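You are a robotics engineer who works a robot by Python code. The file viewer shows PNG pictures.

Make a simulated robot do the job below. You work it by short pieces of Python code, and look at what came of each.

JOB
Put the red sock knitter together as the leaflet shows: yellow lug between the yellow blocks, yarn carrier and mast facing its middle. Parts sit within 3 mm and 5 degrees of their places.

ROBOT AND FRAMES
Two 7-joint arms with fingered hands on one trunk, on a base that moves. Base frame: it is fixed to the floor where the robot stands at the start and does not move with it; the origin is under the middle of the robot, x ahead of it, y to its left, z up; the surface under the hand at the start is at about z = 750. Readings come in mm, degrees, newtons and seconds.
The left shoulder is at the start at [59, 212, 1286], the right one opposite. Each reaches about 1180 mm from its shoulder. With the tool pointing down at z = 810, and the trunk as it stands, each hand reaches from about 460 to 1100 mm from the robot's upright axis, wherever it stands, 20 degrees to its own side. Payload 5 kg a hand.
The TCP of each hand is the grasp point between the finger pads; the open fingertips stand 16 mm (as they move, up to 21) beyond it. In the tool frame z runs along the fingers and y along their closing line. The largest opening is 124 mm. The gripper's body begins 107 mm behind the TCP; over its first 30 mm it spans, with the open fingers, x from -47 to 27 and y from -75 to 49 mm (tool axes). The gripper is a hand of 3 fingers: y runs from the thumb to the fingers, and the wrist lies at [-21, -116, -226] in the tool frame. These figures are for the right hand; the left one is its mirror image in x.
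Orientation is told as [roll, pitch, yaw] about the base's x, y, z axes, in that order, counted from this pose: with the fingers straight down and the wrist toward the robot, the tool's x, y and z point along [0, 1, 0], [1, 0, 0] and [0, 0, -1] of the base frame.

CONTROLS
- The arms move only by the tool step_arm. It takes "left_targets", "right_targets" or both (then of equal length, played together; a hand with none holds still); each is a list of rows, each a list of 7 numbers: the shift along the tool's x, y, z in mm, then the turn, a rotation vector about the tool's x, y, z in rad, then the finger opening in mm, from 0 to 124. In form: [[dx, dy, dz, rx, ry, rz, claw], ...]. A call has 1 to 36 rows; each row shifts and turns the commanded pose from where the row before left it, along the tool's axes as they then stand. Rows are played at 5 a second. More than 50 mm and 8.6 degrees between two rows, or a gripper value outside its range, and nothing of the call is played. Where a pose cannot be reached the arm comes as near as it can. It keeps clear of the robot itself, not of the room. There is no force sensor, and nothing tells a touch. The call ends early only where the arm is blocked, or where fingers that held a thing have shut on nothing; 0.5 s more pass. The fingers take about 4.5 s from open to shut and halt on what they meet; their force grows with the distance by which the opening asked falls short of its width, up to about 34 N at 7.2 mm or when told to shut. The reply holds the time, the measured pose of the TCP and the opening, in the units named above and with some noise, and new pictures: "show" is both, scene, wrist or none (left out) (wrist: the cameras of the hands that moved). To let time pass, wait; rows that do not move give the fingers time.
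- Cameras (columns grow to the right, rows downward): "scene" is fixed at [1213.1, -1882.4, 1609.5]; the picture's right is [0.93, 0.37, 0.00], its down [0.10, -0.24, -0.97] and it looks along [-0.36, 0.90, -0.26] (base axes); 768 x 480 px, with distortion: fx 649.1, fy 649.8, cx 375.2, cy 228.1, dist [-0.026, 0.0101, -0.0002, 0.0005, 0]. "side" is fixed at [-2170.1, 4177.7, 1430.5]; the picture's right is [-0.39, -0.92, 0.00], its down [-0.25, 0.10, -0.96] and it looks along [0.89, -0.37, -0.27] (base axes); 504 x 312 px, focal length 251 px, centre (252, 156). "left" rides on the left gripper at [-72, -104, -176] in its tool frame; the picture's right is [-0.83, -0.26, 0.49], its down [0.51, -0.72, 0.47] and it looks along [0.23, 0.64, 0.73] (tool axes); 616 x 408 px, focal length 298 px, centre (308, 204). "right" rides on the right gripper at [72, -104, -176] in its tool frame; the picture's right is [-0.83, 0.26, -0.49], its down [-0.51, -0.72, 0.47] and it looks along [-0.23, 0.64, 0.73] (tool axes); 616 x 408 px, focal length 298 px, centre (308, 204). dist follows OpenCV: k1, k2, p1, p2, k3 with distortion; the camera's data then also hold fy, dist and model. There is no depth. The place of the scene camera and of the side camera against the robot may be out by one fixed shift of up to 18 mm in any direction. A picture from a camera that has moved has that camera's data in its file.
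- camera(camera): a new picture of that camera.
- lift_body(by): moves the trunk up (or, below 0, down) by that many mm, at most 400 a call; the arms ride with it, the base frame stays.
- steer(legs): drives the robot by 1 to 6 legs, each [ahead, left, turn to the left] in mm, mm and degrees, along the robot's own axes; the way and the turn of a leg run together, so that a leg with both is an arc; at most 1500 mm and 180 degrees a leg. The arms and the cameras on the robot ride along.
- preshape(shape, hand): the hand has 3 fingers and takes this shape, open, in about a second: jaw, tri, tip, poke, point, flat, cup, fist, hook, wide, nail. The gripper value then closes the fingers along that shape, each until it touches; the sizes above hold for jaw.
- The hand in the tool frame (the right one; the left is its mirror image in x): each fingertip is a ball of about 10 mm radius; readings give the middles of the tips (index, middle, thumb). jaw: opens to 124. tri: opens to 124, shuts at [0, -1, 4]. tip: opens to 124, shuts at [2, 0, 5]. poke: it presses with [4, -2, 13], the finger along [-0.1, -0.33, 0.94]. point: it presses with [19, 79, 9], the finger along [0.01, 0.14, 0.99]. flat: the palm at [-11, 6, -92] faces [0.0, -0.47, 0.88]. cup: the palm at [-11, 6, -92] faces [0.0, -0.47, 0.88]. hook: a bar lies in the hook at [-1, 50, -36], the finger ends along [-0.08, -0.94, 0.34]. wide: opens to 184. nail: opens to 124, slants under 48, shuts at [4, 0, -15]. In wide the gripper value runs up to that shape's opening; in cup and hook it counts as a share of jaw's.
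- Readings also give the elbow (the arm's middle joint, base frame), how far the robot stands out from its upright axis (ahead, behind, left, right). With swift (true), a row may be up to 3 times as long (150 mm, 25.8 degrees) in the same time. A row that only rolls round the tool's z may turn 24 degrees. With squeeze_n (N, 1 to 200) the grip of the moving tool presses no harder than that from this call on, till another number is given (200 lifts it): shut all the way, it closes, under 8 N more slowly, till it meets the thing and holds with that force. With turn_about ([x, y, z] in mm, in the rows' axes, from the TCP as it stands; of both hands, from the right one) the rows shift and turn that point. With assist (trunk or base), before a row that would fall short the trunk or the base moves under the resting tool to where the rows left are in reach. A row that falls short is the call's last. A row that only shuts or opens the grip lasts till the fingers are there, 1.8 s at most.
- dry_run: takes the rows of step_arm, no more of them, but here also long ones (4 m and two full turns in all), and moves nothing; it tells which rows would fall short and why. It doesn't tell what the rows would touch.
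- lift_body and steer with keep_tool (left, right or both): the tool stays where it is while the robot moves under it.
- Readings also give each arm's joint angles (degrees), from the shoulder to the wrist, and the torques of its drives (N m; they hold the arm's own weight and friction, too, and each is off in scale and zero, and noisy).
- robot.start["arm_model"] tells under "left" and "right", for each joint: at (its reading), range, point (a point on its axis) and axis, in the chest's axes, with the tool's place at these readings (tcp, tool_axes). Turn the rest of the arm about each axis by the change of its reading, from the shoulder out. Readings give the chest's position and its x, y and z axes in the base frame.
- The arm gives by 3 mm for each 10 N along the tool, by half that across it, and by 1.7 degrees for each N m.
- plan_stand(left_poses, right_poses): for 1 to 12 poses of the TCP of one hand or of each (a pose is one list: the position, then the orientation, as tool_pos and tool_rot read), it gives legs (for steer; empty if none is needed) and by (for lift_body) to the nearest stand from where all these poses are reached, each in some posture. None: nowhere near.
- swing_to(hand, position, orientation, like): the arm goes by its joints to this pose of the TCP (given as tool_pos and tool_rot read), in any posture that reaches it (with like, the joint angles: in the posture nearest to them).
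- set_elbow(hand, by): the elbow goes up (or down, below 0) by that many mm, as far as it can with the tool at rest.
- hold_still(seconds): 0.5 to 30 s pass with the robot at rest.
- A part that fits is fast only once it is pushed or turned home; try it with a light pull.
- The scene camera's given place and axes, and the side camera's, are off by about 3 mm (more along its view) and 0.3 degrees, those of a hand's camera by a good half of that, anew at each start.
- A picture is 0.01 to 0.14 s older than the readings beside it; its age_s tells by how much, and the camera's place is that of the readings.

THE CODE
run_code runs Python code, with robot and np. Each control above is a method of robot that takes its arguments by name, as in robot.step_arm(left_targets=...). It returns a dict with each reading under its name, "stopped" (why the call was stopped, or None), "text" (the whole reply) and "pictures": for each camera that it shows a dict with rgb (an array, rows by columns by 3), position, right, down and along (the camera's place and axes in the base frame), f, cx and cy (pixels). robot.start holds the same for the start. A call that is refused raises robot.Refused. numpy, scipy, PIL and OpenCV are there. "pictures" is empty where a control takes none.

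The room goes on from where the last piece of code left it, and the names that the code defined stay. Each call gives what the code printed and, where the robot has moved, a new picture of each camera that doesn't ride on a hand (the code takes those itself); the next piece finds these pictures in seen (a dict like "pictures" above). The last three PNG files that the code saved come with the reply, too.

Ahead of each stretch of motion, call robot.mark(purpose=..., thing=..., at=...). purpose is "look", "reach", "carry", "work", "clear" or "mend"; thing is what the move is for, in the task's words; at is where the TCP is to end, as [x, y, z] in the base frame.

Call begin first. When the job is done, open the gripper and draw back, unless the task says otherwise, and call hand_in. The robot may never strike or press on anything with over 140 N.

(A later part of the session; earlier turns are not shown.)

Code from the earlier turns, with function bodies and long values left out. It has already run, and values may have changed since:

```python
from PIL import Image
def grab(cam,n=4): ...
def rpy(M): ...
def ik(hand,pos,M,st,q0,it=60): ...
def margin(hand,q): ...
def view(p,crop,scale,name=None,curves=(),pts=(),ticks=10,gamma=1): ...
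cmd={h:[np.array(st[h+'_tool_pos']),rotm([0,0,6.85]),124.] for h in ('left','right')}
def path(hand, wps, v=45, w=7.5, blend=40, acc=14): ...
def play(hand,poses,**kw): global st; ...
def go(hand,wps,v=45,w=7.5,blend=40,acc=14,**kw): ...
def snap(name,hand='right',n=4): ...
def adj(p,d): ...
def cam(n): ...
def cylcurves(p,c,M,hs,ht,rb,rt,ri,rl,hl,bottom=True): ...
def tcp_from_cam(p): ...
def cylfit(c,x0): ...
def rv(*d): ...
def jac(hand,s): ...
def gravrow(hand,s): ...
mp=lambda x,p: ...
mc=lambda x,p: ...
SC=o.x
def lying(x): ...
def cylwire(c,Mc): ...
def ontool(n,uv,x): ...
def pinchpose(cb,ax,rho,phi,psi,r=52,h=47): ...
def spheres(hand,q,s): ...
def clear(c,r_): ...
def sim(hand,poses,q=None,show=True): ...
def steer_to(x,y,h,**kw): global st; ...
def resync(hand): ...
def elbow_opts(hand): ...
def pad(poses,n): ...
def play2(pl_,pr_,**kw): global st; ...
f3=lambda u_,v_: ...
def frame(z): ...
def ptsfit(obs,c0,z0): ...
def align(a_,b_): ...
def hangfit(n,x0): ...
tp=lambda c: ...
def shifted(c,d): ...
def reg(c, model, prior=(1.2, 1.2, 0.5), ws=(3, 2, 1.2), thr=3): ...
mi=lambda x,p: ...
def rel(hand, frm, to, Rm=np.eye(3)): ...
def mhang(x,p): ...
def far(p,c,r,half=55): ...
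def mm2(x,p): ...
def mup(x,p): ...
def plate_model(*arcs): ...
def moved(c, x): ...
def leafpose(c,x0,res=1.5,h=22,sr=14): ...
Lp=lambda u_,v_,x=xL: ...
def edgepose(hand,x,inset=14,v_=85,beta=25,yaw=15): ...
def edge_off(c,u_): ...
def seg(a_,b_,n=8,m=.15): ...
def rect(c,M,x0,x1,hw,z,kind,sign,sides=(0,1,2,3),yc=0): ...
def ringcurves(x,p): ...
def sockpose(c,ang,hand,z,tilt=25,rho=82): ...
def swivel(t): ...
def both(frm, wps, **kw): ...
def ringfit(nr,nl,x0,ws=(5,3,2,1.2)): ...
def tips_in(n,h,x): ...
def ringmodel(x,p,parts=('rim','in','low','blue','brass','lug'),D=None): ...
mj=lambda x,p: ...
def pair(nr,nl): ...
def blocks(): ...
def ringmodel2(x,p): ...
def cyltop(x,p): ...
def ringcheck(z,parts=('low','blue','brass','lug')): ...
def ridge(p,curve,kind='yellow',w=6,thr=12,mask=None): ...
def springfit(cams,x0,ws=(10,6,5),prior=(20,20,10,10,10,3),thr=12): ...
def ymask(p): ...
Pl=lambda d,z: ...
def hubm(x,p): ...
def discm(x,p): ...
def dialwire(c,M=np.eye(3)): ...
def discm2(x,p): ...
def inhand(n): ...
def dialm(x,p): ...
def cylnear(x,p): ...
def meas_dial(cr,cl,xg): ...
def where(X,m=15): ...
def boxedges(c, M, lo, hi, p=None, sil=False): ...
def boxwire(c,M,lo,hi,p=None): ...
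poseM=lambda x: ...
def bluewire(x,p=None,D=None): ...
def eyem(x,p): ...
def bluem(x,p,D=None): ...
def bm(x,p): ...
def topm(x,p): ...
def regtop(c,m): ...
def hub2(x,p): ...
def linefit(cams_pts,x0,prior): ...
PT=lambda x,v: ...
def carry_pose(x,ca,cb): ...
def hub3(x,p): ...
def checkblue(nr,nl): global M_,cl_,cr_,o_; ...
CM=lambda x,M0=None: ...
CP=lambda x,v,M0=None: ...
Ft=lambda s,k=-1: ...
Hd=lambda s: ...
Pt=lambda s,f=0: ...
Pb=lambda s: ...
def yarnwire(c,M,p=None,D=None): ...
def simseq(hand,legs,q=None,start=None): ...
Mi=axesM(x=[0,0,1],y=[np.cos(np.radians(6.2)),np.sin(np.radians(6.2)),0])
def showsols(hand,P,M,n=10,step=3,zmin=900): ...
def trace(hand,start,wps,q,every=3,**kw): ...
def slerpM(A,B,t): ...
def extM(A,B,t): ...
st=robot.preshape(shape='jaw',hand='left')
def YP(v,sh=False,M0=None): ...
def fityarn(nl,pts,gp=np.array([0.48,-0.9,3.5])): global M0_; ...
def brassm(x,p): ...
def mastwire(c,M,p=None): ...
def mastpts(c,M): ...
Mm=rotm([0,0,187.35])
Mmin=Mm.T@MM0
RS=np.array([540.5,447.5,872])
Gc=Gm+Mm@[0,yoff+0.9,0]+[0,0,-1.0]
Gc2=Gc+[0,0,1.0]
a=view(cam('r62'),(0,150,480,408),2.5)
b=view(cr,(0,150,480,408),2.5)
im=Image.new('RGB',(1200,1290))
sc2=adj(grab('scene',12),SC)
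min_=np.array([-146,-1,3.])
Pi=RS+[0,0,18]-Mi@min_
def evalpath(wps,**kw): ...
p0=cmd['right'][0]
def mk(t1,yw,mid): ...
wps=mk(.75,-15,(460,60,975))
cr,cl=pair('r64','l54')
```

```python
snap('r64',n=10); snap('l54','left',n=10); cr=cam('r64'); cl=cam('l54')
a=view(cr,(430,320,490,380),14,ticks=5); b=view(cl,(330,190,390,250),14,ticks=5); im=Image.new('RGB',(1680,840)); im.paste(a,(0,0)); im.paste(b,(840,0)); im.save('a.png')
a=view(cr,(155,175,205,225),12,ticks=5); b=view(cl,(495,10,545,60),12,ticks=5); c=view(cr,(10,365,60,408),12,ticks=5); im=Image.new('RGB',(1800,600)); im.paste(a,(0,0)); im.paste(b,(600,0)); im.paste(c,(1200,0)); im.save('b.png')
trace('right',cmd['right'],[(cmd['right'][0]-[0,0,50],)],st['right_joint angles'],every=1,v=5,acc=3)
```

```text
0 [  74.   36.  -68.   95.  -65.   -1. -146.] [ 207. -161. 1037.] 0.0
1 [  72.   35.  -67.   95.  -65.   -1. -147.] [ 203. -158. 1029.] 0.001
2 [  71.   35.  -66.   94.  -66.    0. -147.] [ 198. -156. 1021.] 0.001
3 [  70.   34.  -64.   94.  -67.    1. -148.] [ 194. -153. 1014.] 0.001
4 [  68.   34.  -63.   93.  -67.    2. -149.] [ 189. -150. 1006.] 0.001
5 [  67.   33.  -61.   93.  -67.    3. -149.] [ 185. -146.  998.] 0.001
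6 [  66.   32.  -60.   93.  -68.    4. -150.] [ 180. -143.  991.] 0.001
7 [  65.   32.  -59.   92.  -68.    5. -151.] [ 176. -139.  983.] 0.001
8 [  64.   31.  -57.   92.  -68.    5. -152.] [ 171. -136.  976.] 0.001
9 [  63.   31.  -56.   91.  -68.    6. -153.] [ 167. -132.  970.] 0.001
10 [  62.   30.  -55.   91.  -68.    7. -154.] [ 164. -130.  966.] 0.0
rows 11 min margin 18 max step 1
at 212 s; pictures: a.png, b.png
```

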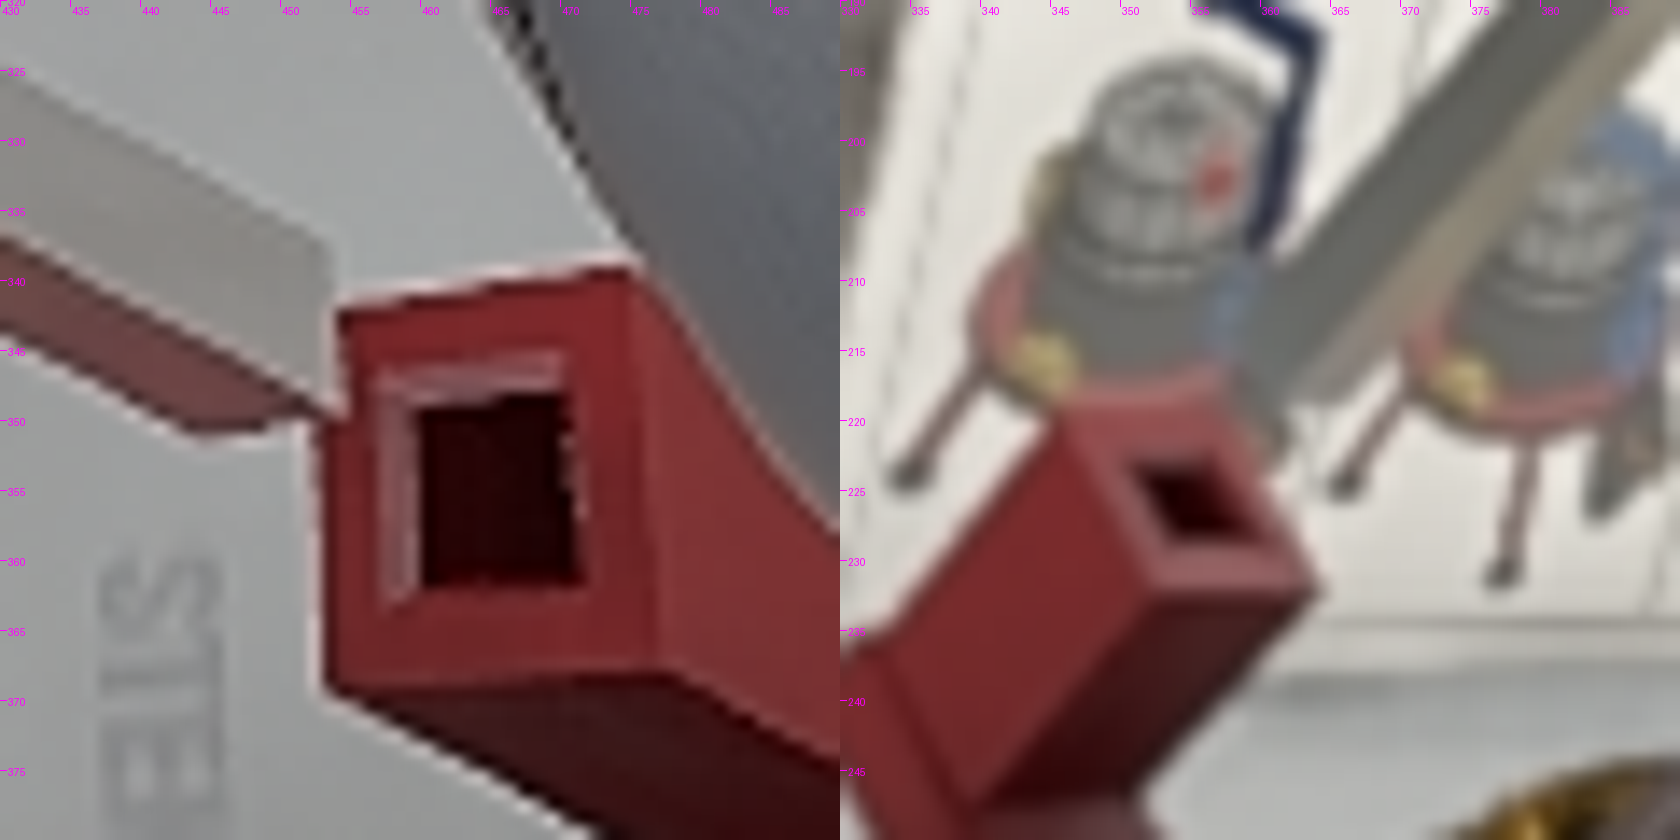

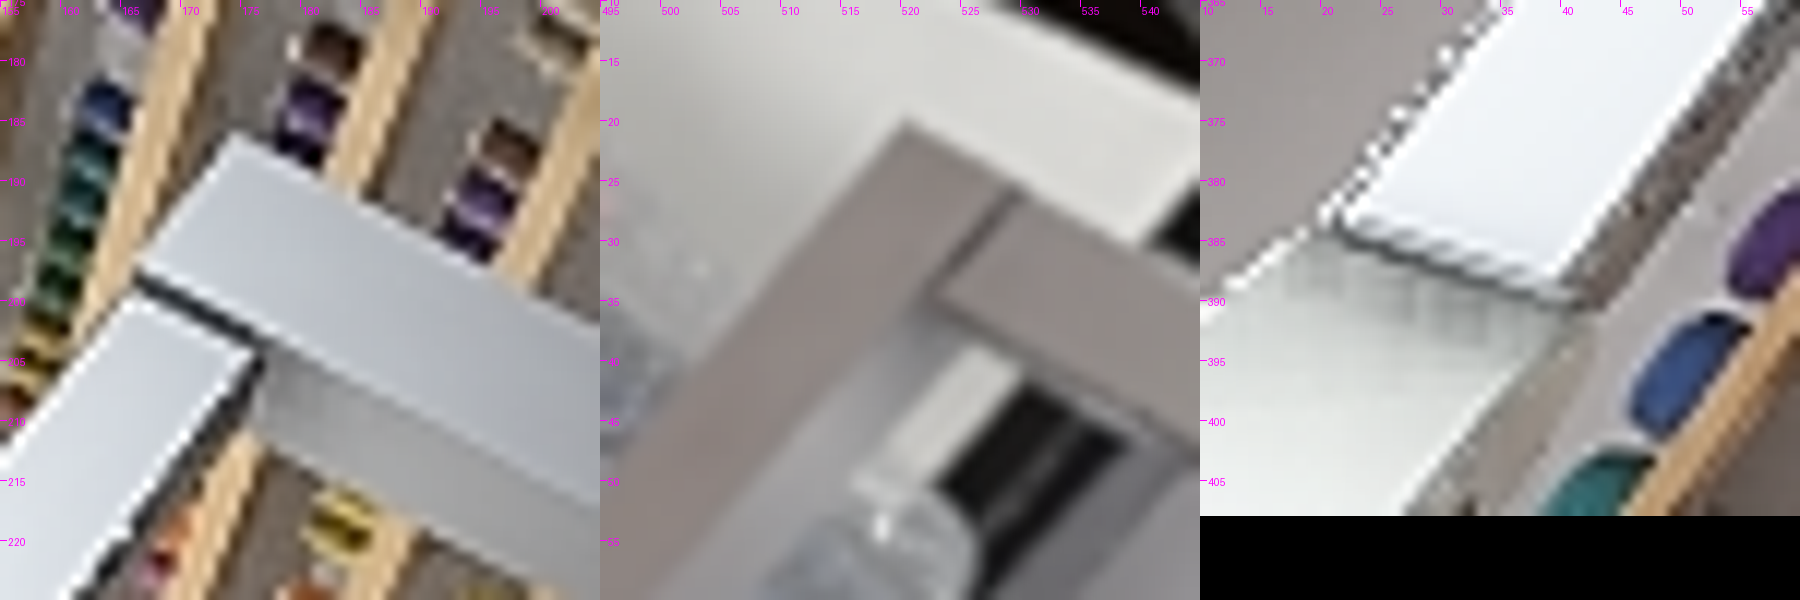

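```python
MMF=rv(0,0,186.2)
def MP(v,sh=0): return lambda x: CP(x,np.array(v,float)*[x[6],x[6],x[7]],MMF)+(x[8:11] if sh else 0)
def SP(v,sh=0,k=14): return lambda x: x[11:14]+(np.array(v,float)*x[k])@(rv(0,0,x[16])@MMF).T+(x[8:11] if sh else 0)
def AP(v): return lambda x: CP(x,np.array(v,float)+[0,0,x[7]],MMF)
mast_r=[(MP([-1,1,0]),(453.8,337.5)),(MP([1,1,0]),(454.6,349.9)),(MP([1,-1,0]),(444.3,351.2)),(MP([[-1,1,0],[-1,1,1]]),[(430,324.9)]),(MP([[1,1,0],[1,1,1]]),[(430,336.6)]),(MP([[1,-1,0],[1,-1,1]]),[(430,343.6),(177.5,212.5),(200.8,224.8)]),(MP([-1,1,1]),(174.3,185.8)),(MP([1,1,1]),(165.8,197.1)),
(AP([[5,3.8,0],[120,3.8,0]]),[(21.3,382.5),(33.8,365)])]
obs=[(cr,)+o for o in mast_r]+[(cr,SP([-1,1,0]),(475.1,338.8)),(cr,SP([1,1,0]),(477.3,367.9)),(cr,SP([1,-1,0]),(453.2,369.3)),(cr,SP([[-1,1,0],[-1,-1,0]]),[(454.3,342.3)]),(cr,SP([-1,-1,0],0,15),(456.8,346.6)),(cr,SP([-1,1,0],0,15),(470.4,345)),(cr,SP([1,-1,0],0,15),(457.3,363.4))]
sock_l=[(SP([-1,-1,0],1),(345.6,219.1)),(SP([-1,1,0],1),(357.7,218.6)),(SP([1,1,0],1),(364.6,232.3)),(SP([1,-1,0],1),(352.3,232.3))]
obs+=[(cl,)+o for o in sock_l]+[(cl,MP([1,1,0],1),(366.1,218.7)),(cl,MP([[-1,-1,0],[-1,-1,1]],1),[(362.9,207.9),(377.9,190),(503.3,40.4)]),(cl,MP([[1,1,0],[1,1,1]],1),[(370,213.9),(389.3,192.9)]),(cl,MP([-1,-1,1],1),(520.4,19.8)),(cl,MP([1,-1,1],1),(530,25.4))]
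prm=np.array([9,9,9,4,4,2,.3,1,1,1,1,5,5,5,1,1,1])
xm=linefit(obs,np.r_[540.5,447.5,891,0,0,0,4.9,250,0,0,0,540.5,447.5,872,11.3,6.6,0],prm)
print('foot - socket',xm[:3]-xm[11:14],'rot',xm[3:6])
view(cr,(430,320,490,380),14,'a.png',ticks=5,curves=boxwire(xm[:3],CM(xm,MMF),[-xm[6],-xm[6],0],[xm[6],xm[6],xm[7]],cr)+boxwire(xm[11:14],MMF,[-xm[14],-xm[14],-30],[xm[14],xm[14],0],cr))
sc2=adj(grab('scene',12),SC); view(sc2,(385,170,470,270),10,'c.png',curves=mastwire(xm[:3],CM(xm,MMF),sc2))
```

```text
[541.46 448.15 893.36  -0.08  -0.81   1.24   4.99 248.77  -0.31  -0.86  -2.12 540.07 447.98 875.9   11.36   6.88  -0.48] +- [0.22 0.44 0.49 0.09 0.05 0.55 0.07 0.54 0.39 0.85 0.2  0.21 0.42 0.5  0.11 0.14 0.45] rms 0.7101928278332292
foot - socket [ 1.38  0.17 17.46] rot [-0.08 -0.81  1.24]
at 212 s; pictures: a.png, c.png
```

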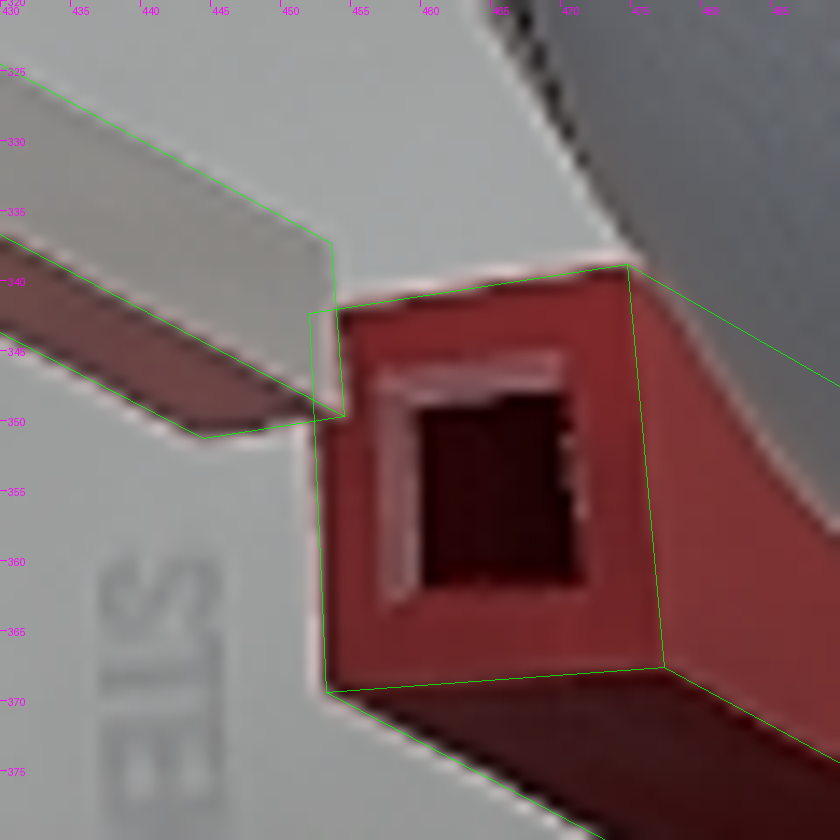

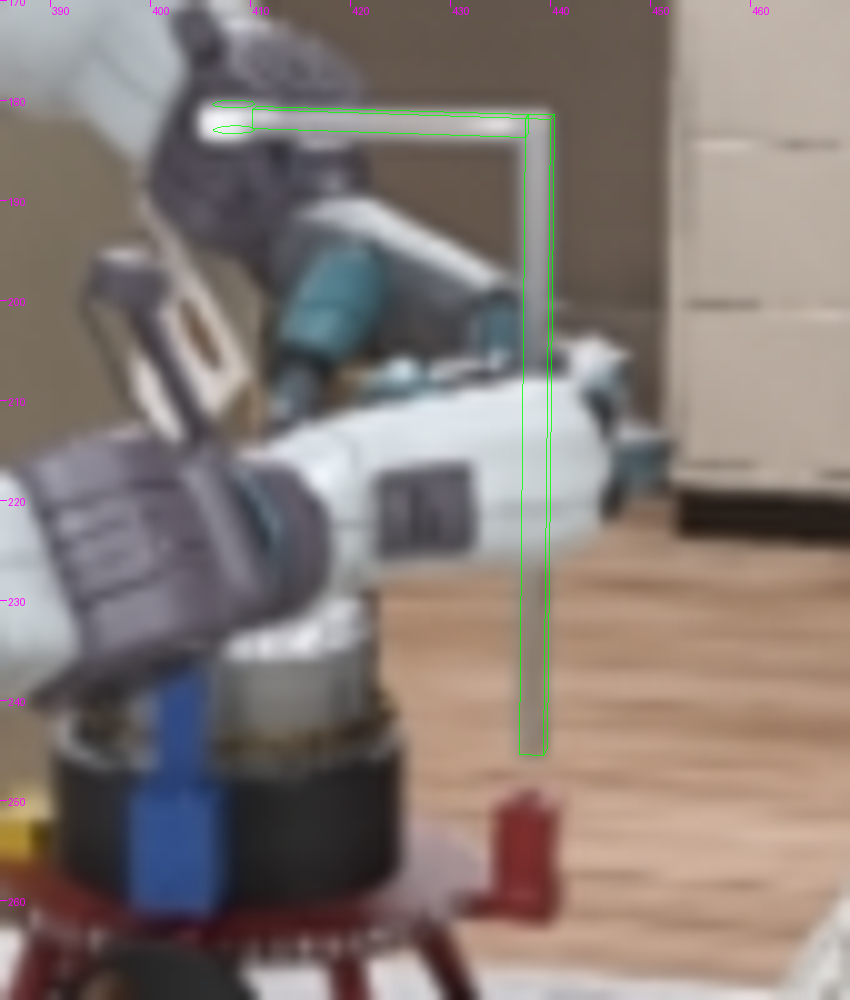

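```python
P1,M1=rel('right',xm[:3],xm[11:14]+[0,0,4],rv(0.08,0.8,-0.7))
trace('right',cmd['right'],[(P1,M1),(P1-[0,0,38],)],st['right_joint angles'],every=2,v=5,acc=3,blend=1)
go('right',[(P1,M1)],v=5,acc=3)
snap('r65',n=10); snap('l55','left',n=10); cr=cam('r65'); cl=cam('l55')
a=view(cr,(425,315,485,375),14,ticks=5); b=view(cl,(330,190,390,250),14,ticks=5); im=Image.new('RGB',(1680,840)); im.paste(a,(0,0)); im.paste(b,(840,0)); im.save('a.png')
a=view(cr,(155,175,205,225),12,ticks=5); b=view(cl,(485,20,535,70),12,ticks=5); im=Image.new('RGB',(1200,600)); im.paste(a,(0,0)); im.paste(b,(600,0)); im.save('b.png')
```

```text
0 [  74.   36.  -69.   95.  -64.   -2. -146.] [ 208. -162. 1040.] 0.0
2 [  73.   36.  -69.   95.  -64.   -2. -146.] [ 205. -160. 1035.] 0.0
4 [  71.   35.  -67.   94.  -66.   -1. -147.] [ 198. -156. 1022.] 0.001
6 [  69.   34.  -64.   93.  -67.    1. -148.] [ 190. -151. 1007.] 0.001
8 [  66.   33.  -61.   93.  -68.    2. -149.] [ 181. -144.  992.] 0.001
10 [  64.   32.  -58.   92.  -68.    4. -151.] [ 172. -137.  978.] 0.001
11 [  63.   31.  -58.   91.  -68.    5. -151.] [ 169. -135.  974.] 0.0
rows 12 min margin 21 max step 1
right t 213.5 stopped None pos [ 542.1  443.4 1023.3] err [-0.28 -0.84  0.79] rot [90.3, 0.8, 5.3] roterr [ 0.14  0.03 -0.2 ] w 4.4
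   tips [[9.3, 10.6, 4.7], [-14.9, 12.3, 5.4], [0.4, -13.2, 3.1]] q [73.3, 35.6, -69.4, 94.7, -64.7, -2.9, -146.0] elbow [204.4, -160.1, 1037.0] tau [54.54, 3.58, 15.47, 13.35, 0.04, -1.87, -0.11]
at 213 s; pictures: scene, side, a.png, b.png
```

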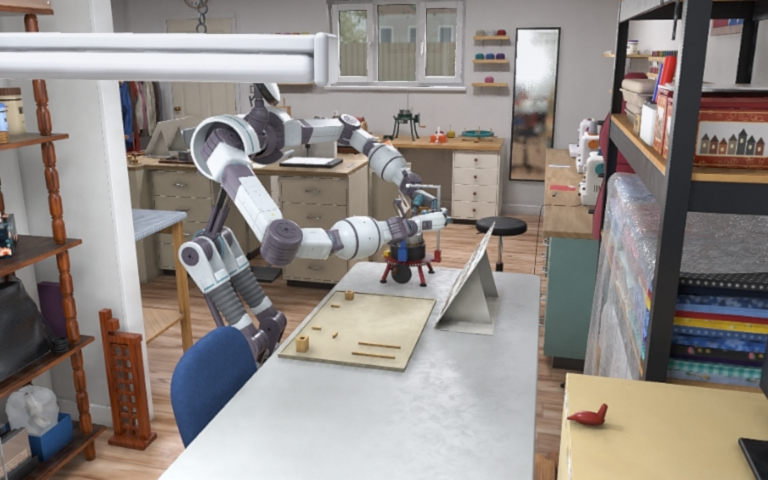

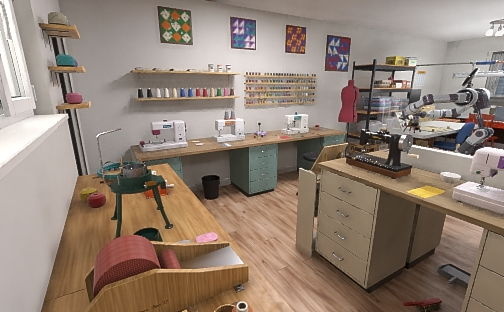

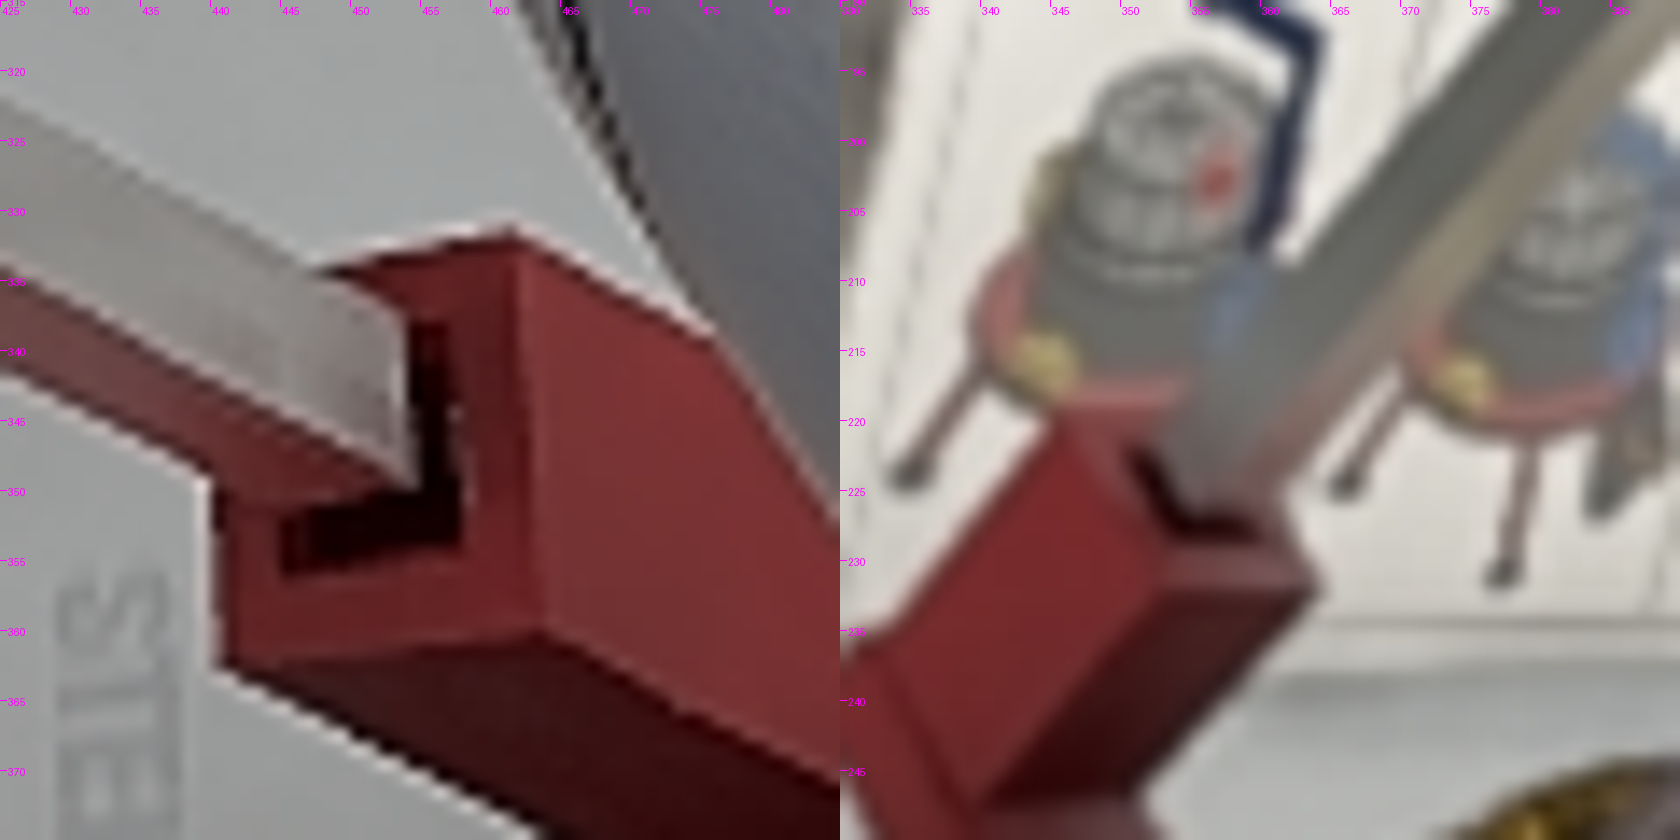

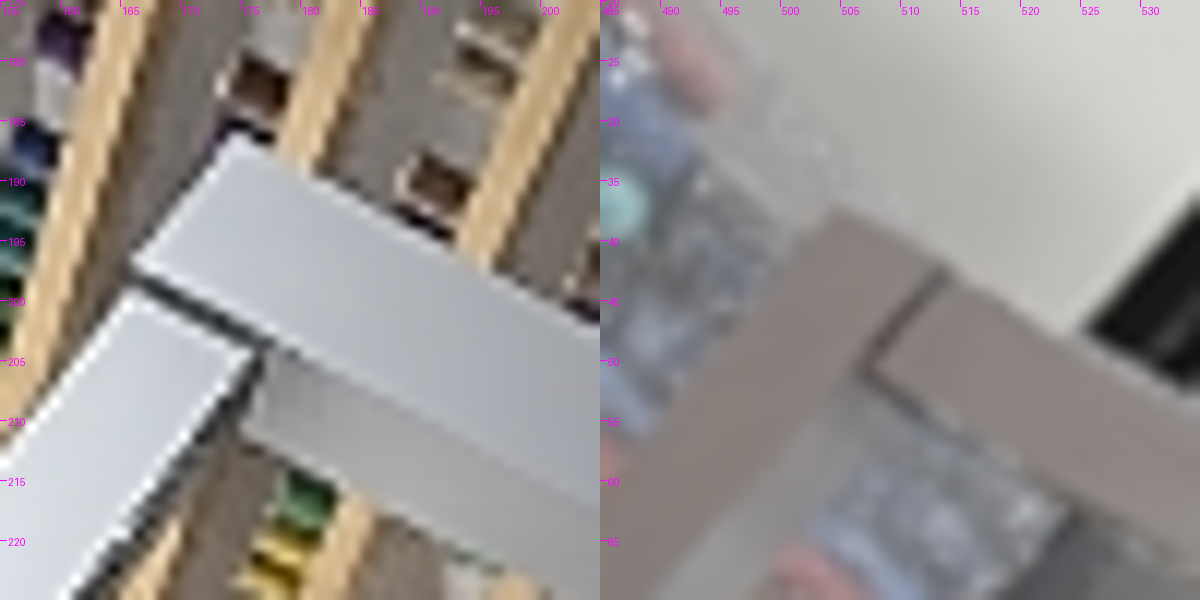

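```python
R_=lambda a,b:(425+a/14,315+b/14); L2=lambda a,b:(330+(a-840)/14,190+b/14); L3=lambda a,b:(485+(a-600)/12,20+b/12)
obs=[(cr,)+o for o in mast_r]+[(cr,SP([-1,1,0]),R_(514,228)),(cr,SP([1,1,0]),R_(542,631)),(cr,SP([1,-1,0]),R_(216,663)),(cr,SP([[-1,1,0],[-1,-1,0]]),[R_(315,272)]),(cr,SP([1,-1,0],0,15),R_(278,578)),(cr,SP([1,1,0],0,15),R_(465,548)),(cr,SP([-1,1,0],0,15),R_(450,318))]
obs+=[(cl,)+o for o in sock_l]+[(cl,MP([-1,-1,0],1),L2(1148,435)),(cl,MP([1,-1,0],1),L2(1188,517)),(cl,MP([[-1,-1,0],[-1,-1,1]],1),[L2(1300,258),L2(1510,0)]),(cl,MP([[1,1,0],[1,1,1]],1),[L2(1300,465),L2(1400,342),L2(1672,40)]),(cl,MP([-1,-1,1],1),L3(835,203)),(cl,MP([1,-1,1],1),L3(950,268))]
xm2=linefit(obs,np.r_[540.5,447.5,880,0,0,0,4.95,249,0,0,0,540.1,448,875.5,11.3,6.8,0],prm)
print('foot - socket',xm2[:3]-xm2[11:14],'rot',xm2[3:6])
```

```text
[540.59 446.71 876.52   0.23  -0.11   0.97   4.97 249.29   0.11   0.22  -0.3  539.48 446.95 873.98  11.29   6.64  -0.52] +- [0.21 0.43 0.47 0.1  0.05 0.55 0.07 0.52 0.36 0.85 0.23 0.22 0.42 0.48 0.11 0.13 0.48] rms 0.6214407360246772
foot - socket [ 1.12 -0.24  2.54] rot [ 0.23 -0.11  0.97]
at 213 s; pictures: none, as the robot has not moved
```

```python
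p0=cmd['right'][0].copy()
go('right',[(p0+[-1.1,0.25,-1],),(p0+[-1.1,0.25,-10],)],v=3.5,acc=1.7,blend=1)
snap('r66',n=6); snap('l56','left',n=6); cr=cam('r66'); cl=cam('l56')
a=view(cr,(415,310,475,370),14,ticks=5); b=view(cl,(330,190,390,250),14,ticks=5); im=Image.new('RGB',(1680,840)); im.paste(a,(0,0)); im.paste(b,(840,0)); im.save('a.png')
view(cr,(155,175,205,225),12,'b.png',ticks=5)
```

```text
right t 214.6 stopped None pos [ 541.1  443.4 1014.2] err [-0.18 -1.09  1.69] rot [90.3, 0.8, 5.3] roterr [ 0.14  0.03 -0.2 ] w 4.4
   tips [[9.3, 10.6, 4.7], [-14.9, 12.3, 5.4], [0.4, -13.2, 3.1]] q [71.1, 34.8, -67.1, 94.2, -66.2, -1.7, -146.4] elbow [197.5, -155.9, 1024.3] tau [53.68, 3.47, 15.71, 13.57, -0.05, -1.71, -0.18]
at 215 s; pictures: scene, side, a.png, b.png
```

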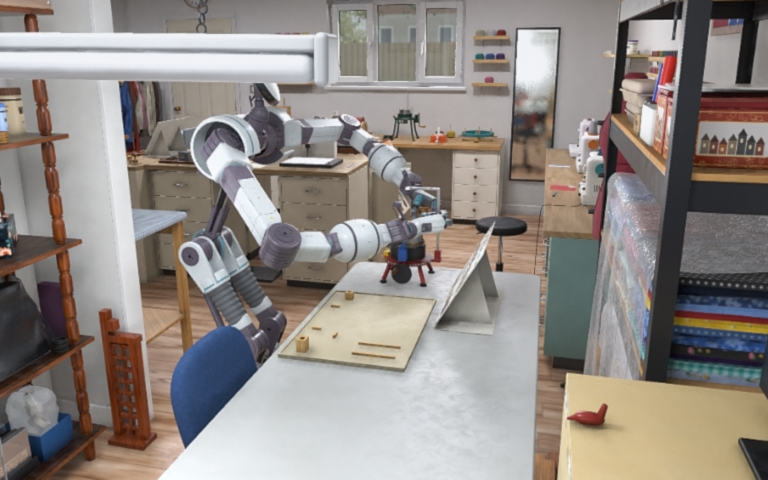

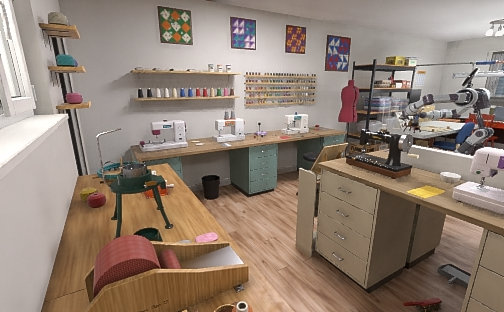

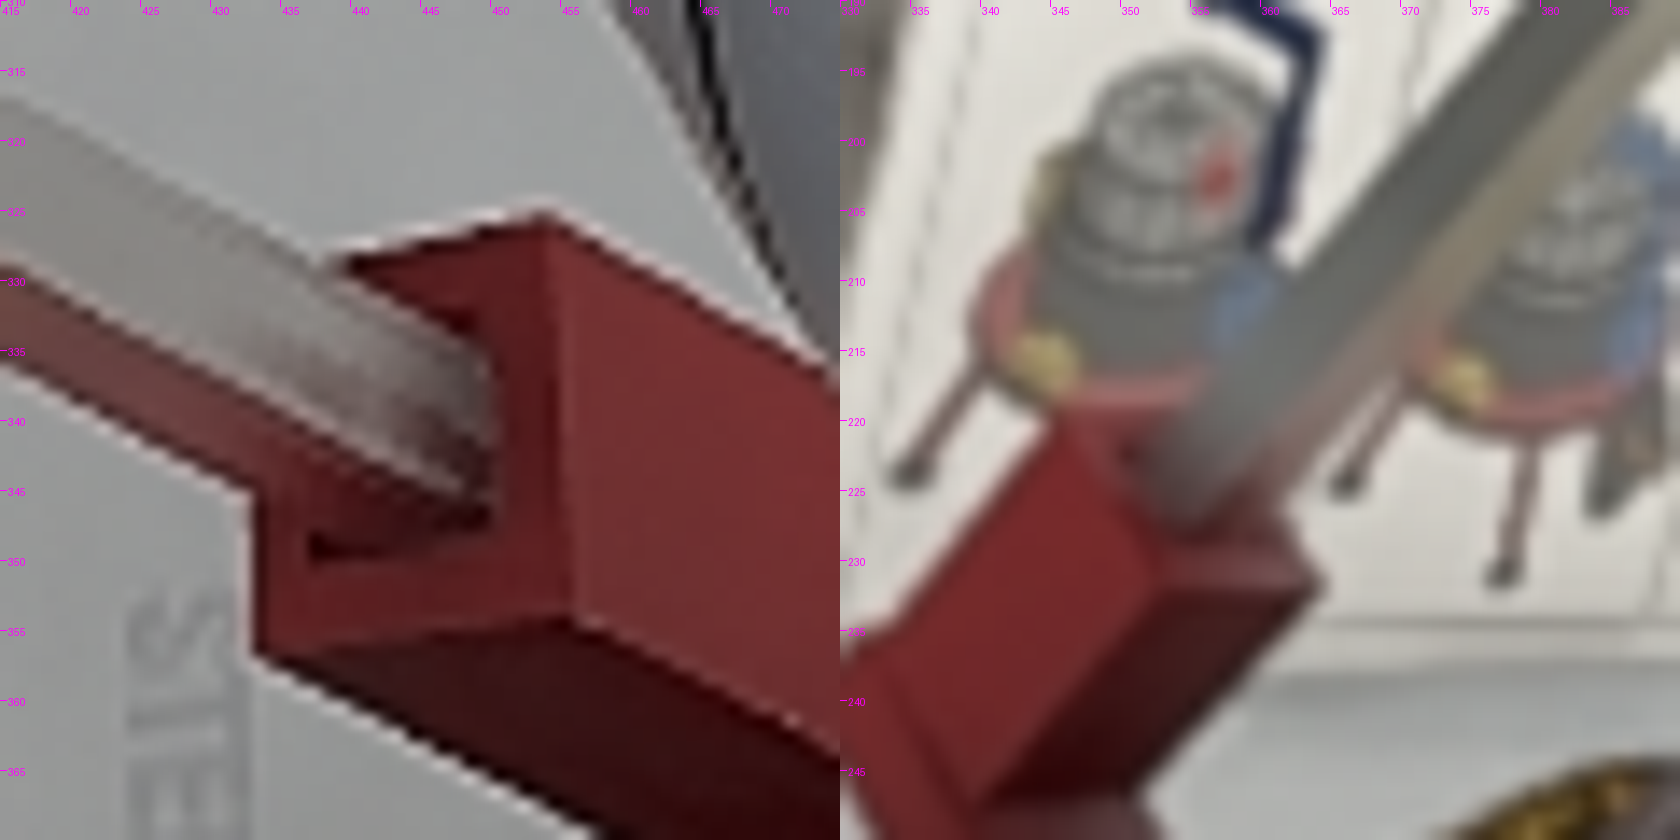

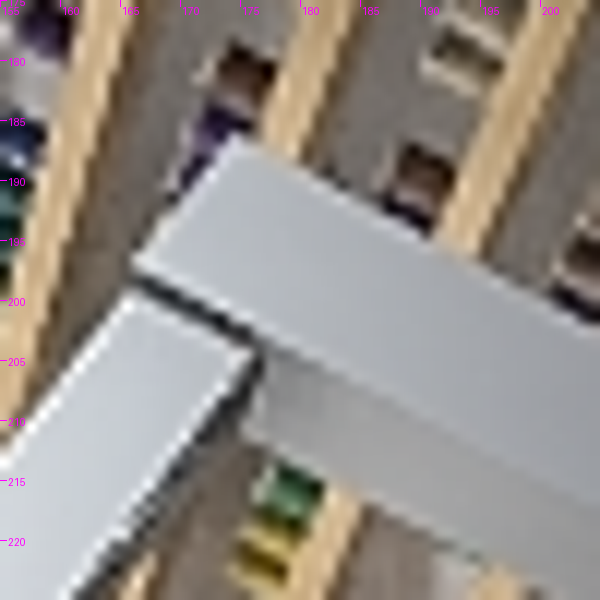

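```python
tau0=np.array(st['right_joint torques'])
go('right',[(cmd['right'][0]+[0,0,-21],)],v=5,acc=3)
robot.mark(purpose='work',thing='mast',at=[541,444,987])
for k in range(4):
    d=np.array(st['right_joint torques'])-tau0
    if d[0]<-2.5: break
    go('right',[(cmd['right'][0]+[0,0,-4.5],)],v=2.5,acc=2.3)
print('dtau',np.array(st['right_joint torques'])-tau0)
snap('r67',n=6); snap('l57','left',n=6); cr=cam('r67'); cl=cam('l57')
a=view(cr,(390,285,490,385),8,ticks=10); b=view(cl,(315,180,395,260),10,ticks=10); im=Image.new('RGB',(1600,800)); im.paste(a,(0,0)); im.paste(b,(800,0)); im.save('a.png')
view(cr,(155,175,205,225),12,'b.png',ticks=5)
```

```text
right t 216.7 stopped None pos [540.3 445.4 990.1] err [-0.98  0.91 -1.41] rot [90.2, 1.0, 5.3] roterr [ 0.02  0.22 -0.2 ] w 4.4
   tips [[9.3, 10.6, 4.7], [-14.9, 12.3, 5.4], [0.4, -13.2, 3.1]] q [64.9, 32.0, -59.9, 92.3, -69.1, 2.7, -149.1] elbow [177.2, -141.9, 982.4] tau [52.41, 3.81, 14.18, 16.57, 0.15, -1.65, -0.08]
right t 217.5 stopped None pos [539.2 444.5 987.3] err [-2.08  0.01  0.29] rot [90.2, 0.8, 5.3] roterr [ 0.04  0.02 -0.2 ] w 4.4
   tips [[9.3, 10.6, 4.7], [-14.9, 12.3, 5.4], [0.4, -13.2, 3.1]] q [63.9, 31.6, -58.8, 92.0, -69.4, 3.5, -149.8] elbow [170.4, -137.9, 977.5] tau [52.36, 4.53, 13.85, 16.46, 0.16, -1.64, 0.14]
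right t 218.3 stopped None pos [538.8 444.2 986.2] err [-2.48 -0.29  3.69] rot [90.2, 0.9, 5.4] roterr [ 0.03  0.12 -0.1 ] w 4.4
   tips [[9.8, 11.4, 5.6], [-14.9, 12.3, 5.4], [0.4, -13.2, 3.1]] q [63.5, 31.3, -58.3, 91.8, -69.5, 3.9, -150.0] elbow [170.4, -135.8, 974.3] tau [43.07, 2.89, 11.2, 14.28, 0.06, -0.67, -0.47]
dtau [-10.61  -0.58  -4.51   0.71   0.11   1.04  -0.29]
at 218 s; pictures: scene, side, a.png, b.png
```

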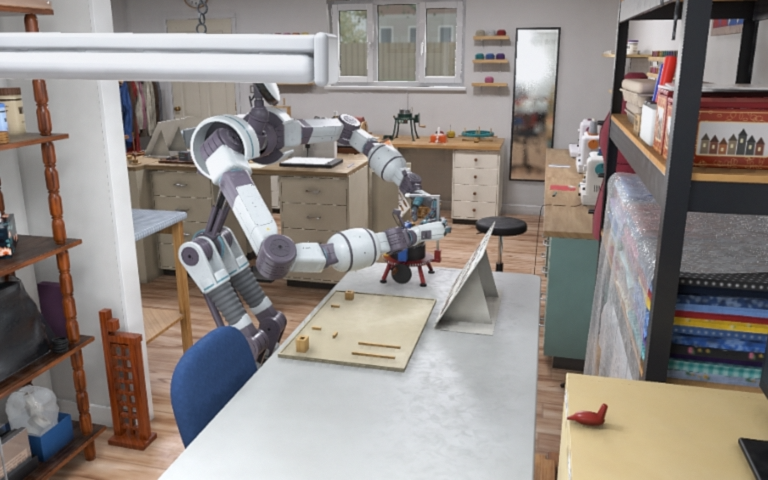

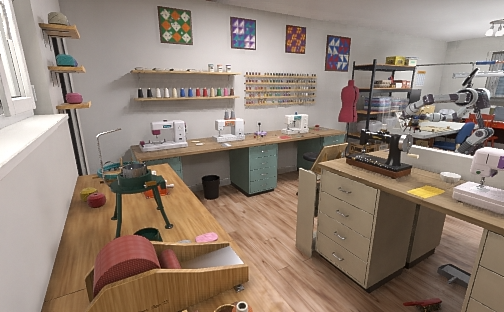

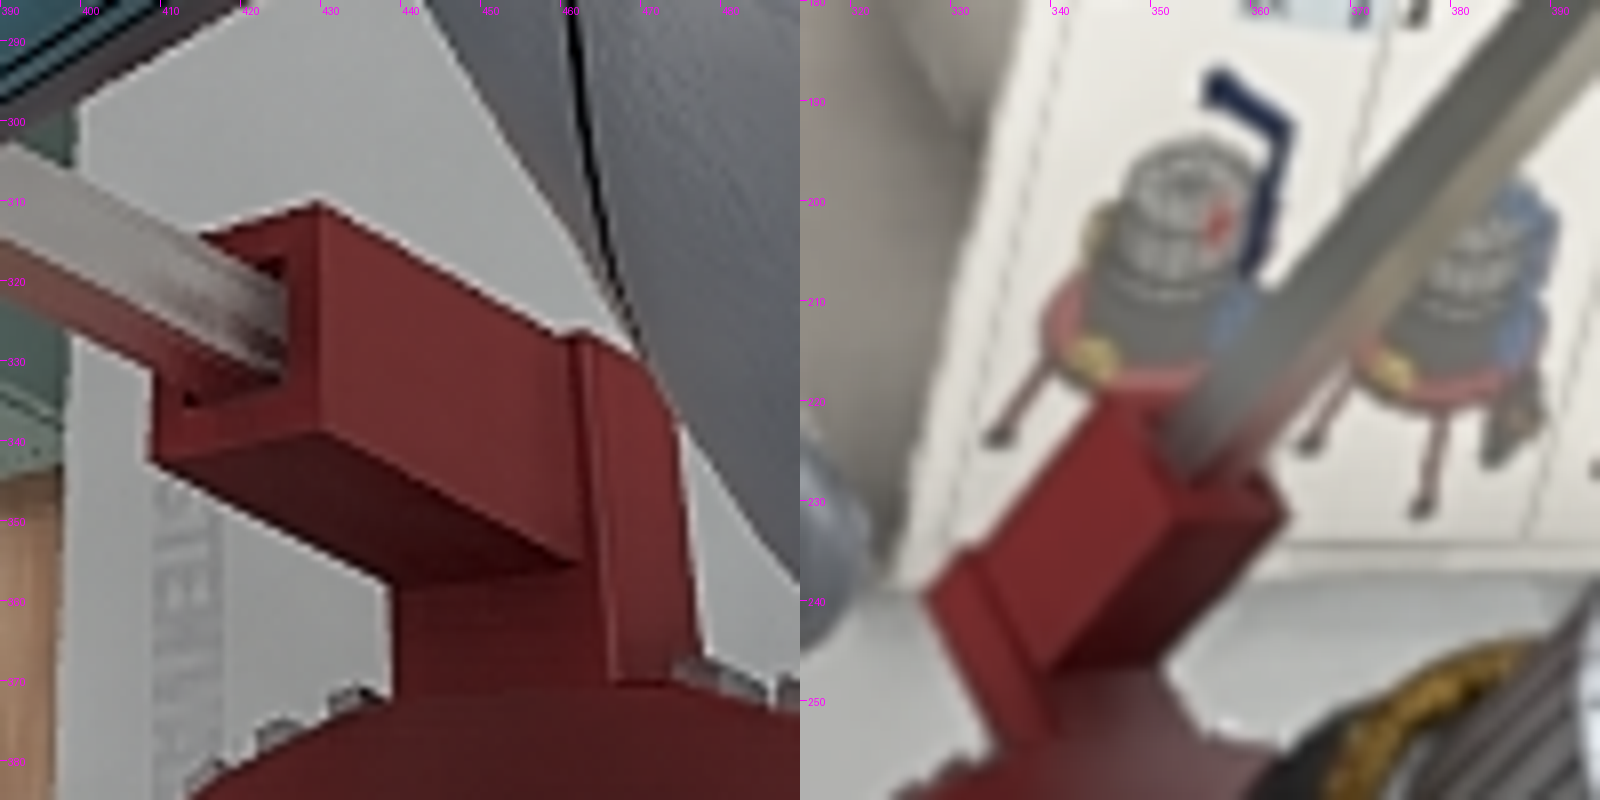

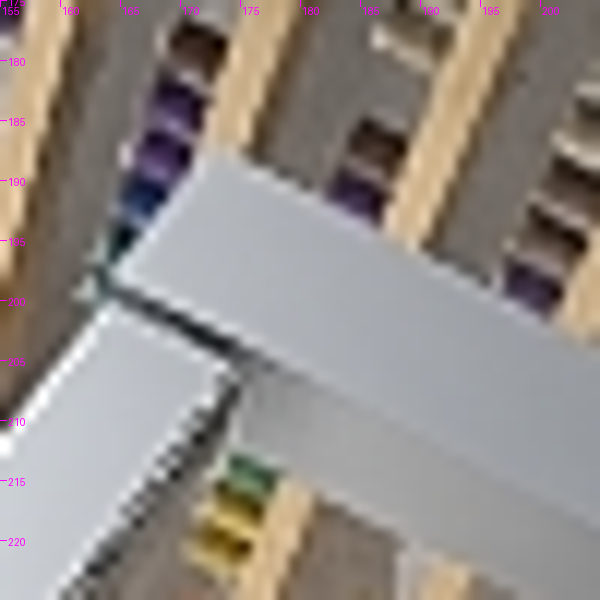

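```python
p0,M0,_=cmd['right']
Pe=p0-170*M0[:,2]+[-10,0,35]
robot.mark(purpose='clear',thing='mast',at=Pe.round().tolist())
play('right',[(p0+[0,0,3.5],M0,0),(p0+[0,0,3.5],M0,30)])
wr=[(p0-50*M0[:,2]+[0,0,8],None,40),(Pe,None,60)]
trace('right',cmd['right'],wr,st['right_joint angles'],every=0,v=28,acc=8,blend=20); sim('right',path('right',wr,v=28,acc=8,blend=20))
pr_=path('right',wr,v=28,acc=8,blend=20); pl_=path('left',[(cmd['left'][0]+[-15,65,30],None,55)],v=12,acc=4)
play2(pl_,pr_)
snap('r68',n=8); snap('l58','left',n=8); cr=cam('r68'); cl=cam('l58')
view(cr,(0,0,616,408),2,'a.png',ticks=50); view(cl,(280,0,616,408),3,'b.png',ticks=50)
sc2=adj(grab('scene',12),SC); view(sc2,(360,180,470,295),9,'c.png')
```

```text
right t 219.7 stopped None pos [540.5 444.2 985.6] err [-0.78 -0.29 -0.41] rot [90.3, 1.1, 5.4] roterr [ 0.11  0.32 -0.1 ] w 28.0
   tips [[8.6, 24.2, 5.1], [-16.0, 25.4, 4.9], [-0.5, -25.5, 2.9]] q [64.6, 31.9, -59.8, 92.1, -69.3, 3.0, -148.9] elbow [173.0, -139.6, 981.5] tau [51.17, 4.1, 13.7, 15.77, 0.2, -1.47, -0.2]
rows 9 min margin 13 max step 3
q [  51.65   40.65  -37.33   96.66  -60.52   20.25 -159.04] margin 13 elbow [  95.58 -219.8   969.96] wrist [453.61  39.7  996.73]
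   {('thumb', 'cyl'): (34, 0), ('thumb', 'post'): (40, 1)}
left t 222.1 stopped None pos [409.1 664.5 979.1] err [-0.9 -0.5 -0.9] rot [-58.1, -0.1, 0.2] roterr [-0.1 -0.1  0.2] w 52.9
   tips [[-8.5, 37.4, 5.6], [15.5, 36.4, 3.9], [0.8, -37.5, 4.9]] q [118.0, 74.5, -121.9, 97.1, -5.6, 29.3, 148.5] elbow [-95.3, 936.5, 1282.1] tau [26.74, -5.12, 20.12, -0.86, 0.94, 0.57, 0.11]
right t 222.1 stopped None pos [ 545.2  275.3 1018.1] err [-2.37  0.03  1.06] rot [90.0, 1.1, 5.3] roterr [-0.19  0.3  -0.2 ] w 59.3
   tips [[7.5, 38.9, 5.2], [-15.8, 39.9, 4.3], [0.0, -40.8, 2.4]] q [51.3, 40.7, -36.8, 97.2, -62.6, 20.4, -156.8] elbow [95.0, -220.9, 970.4] tau [44.39, 11.39, 13.73, 16.09, 0.7, -1.13, -0.3]
at 222 s; pictures: scene, side, a.png, b.png, c.png
```

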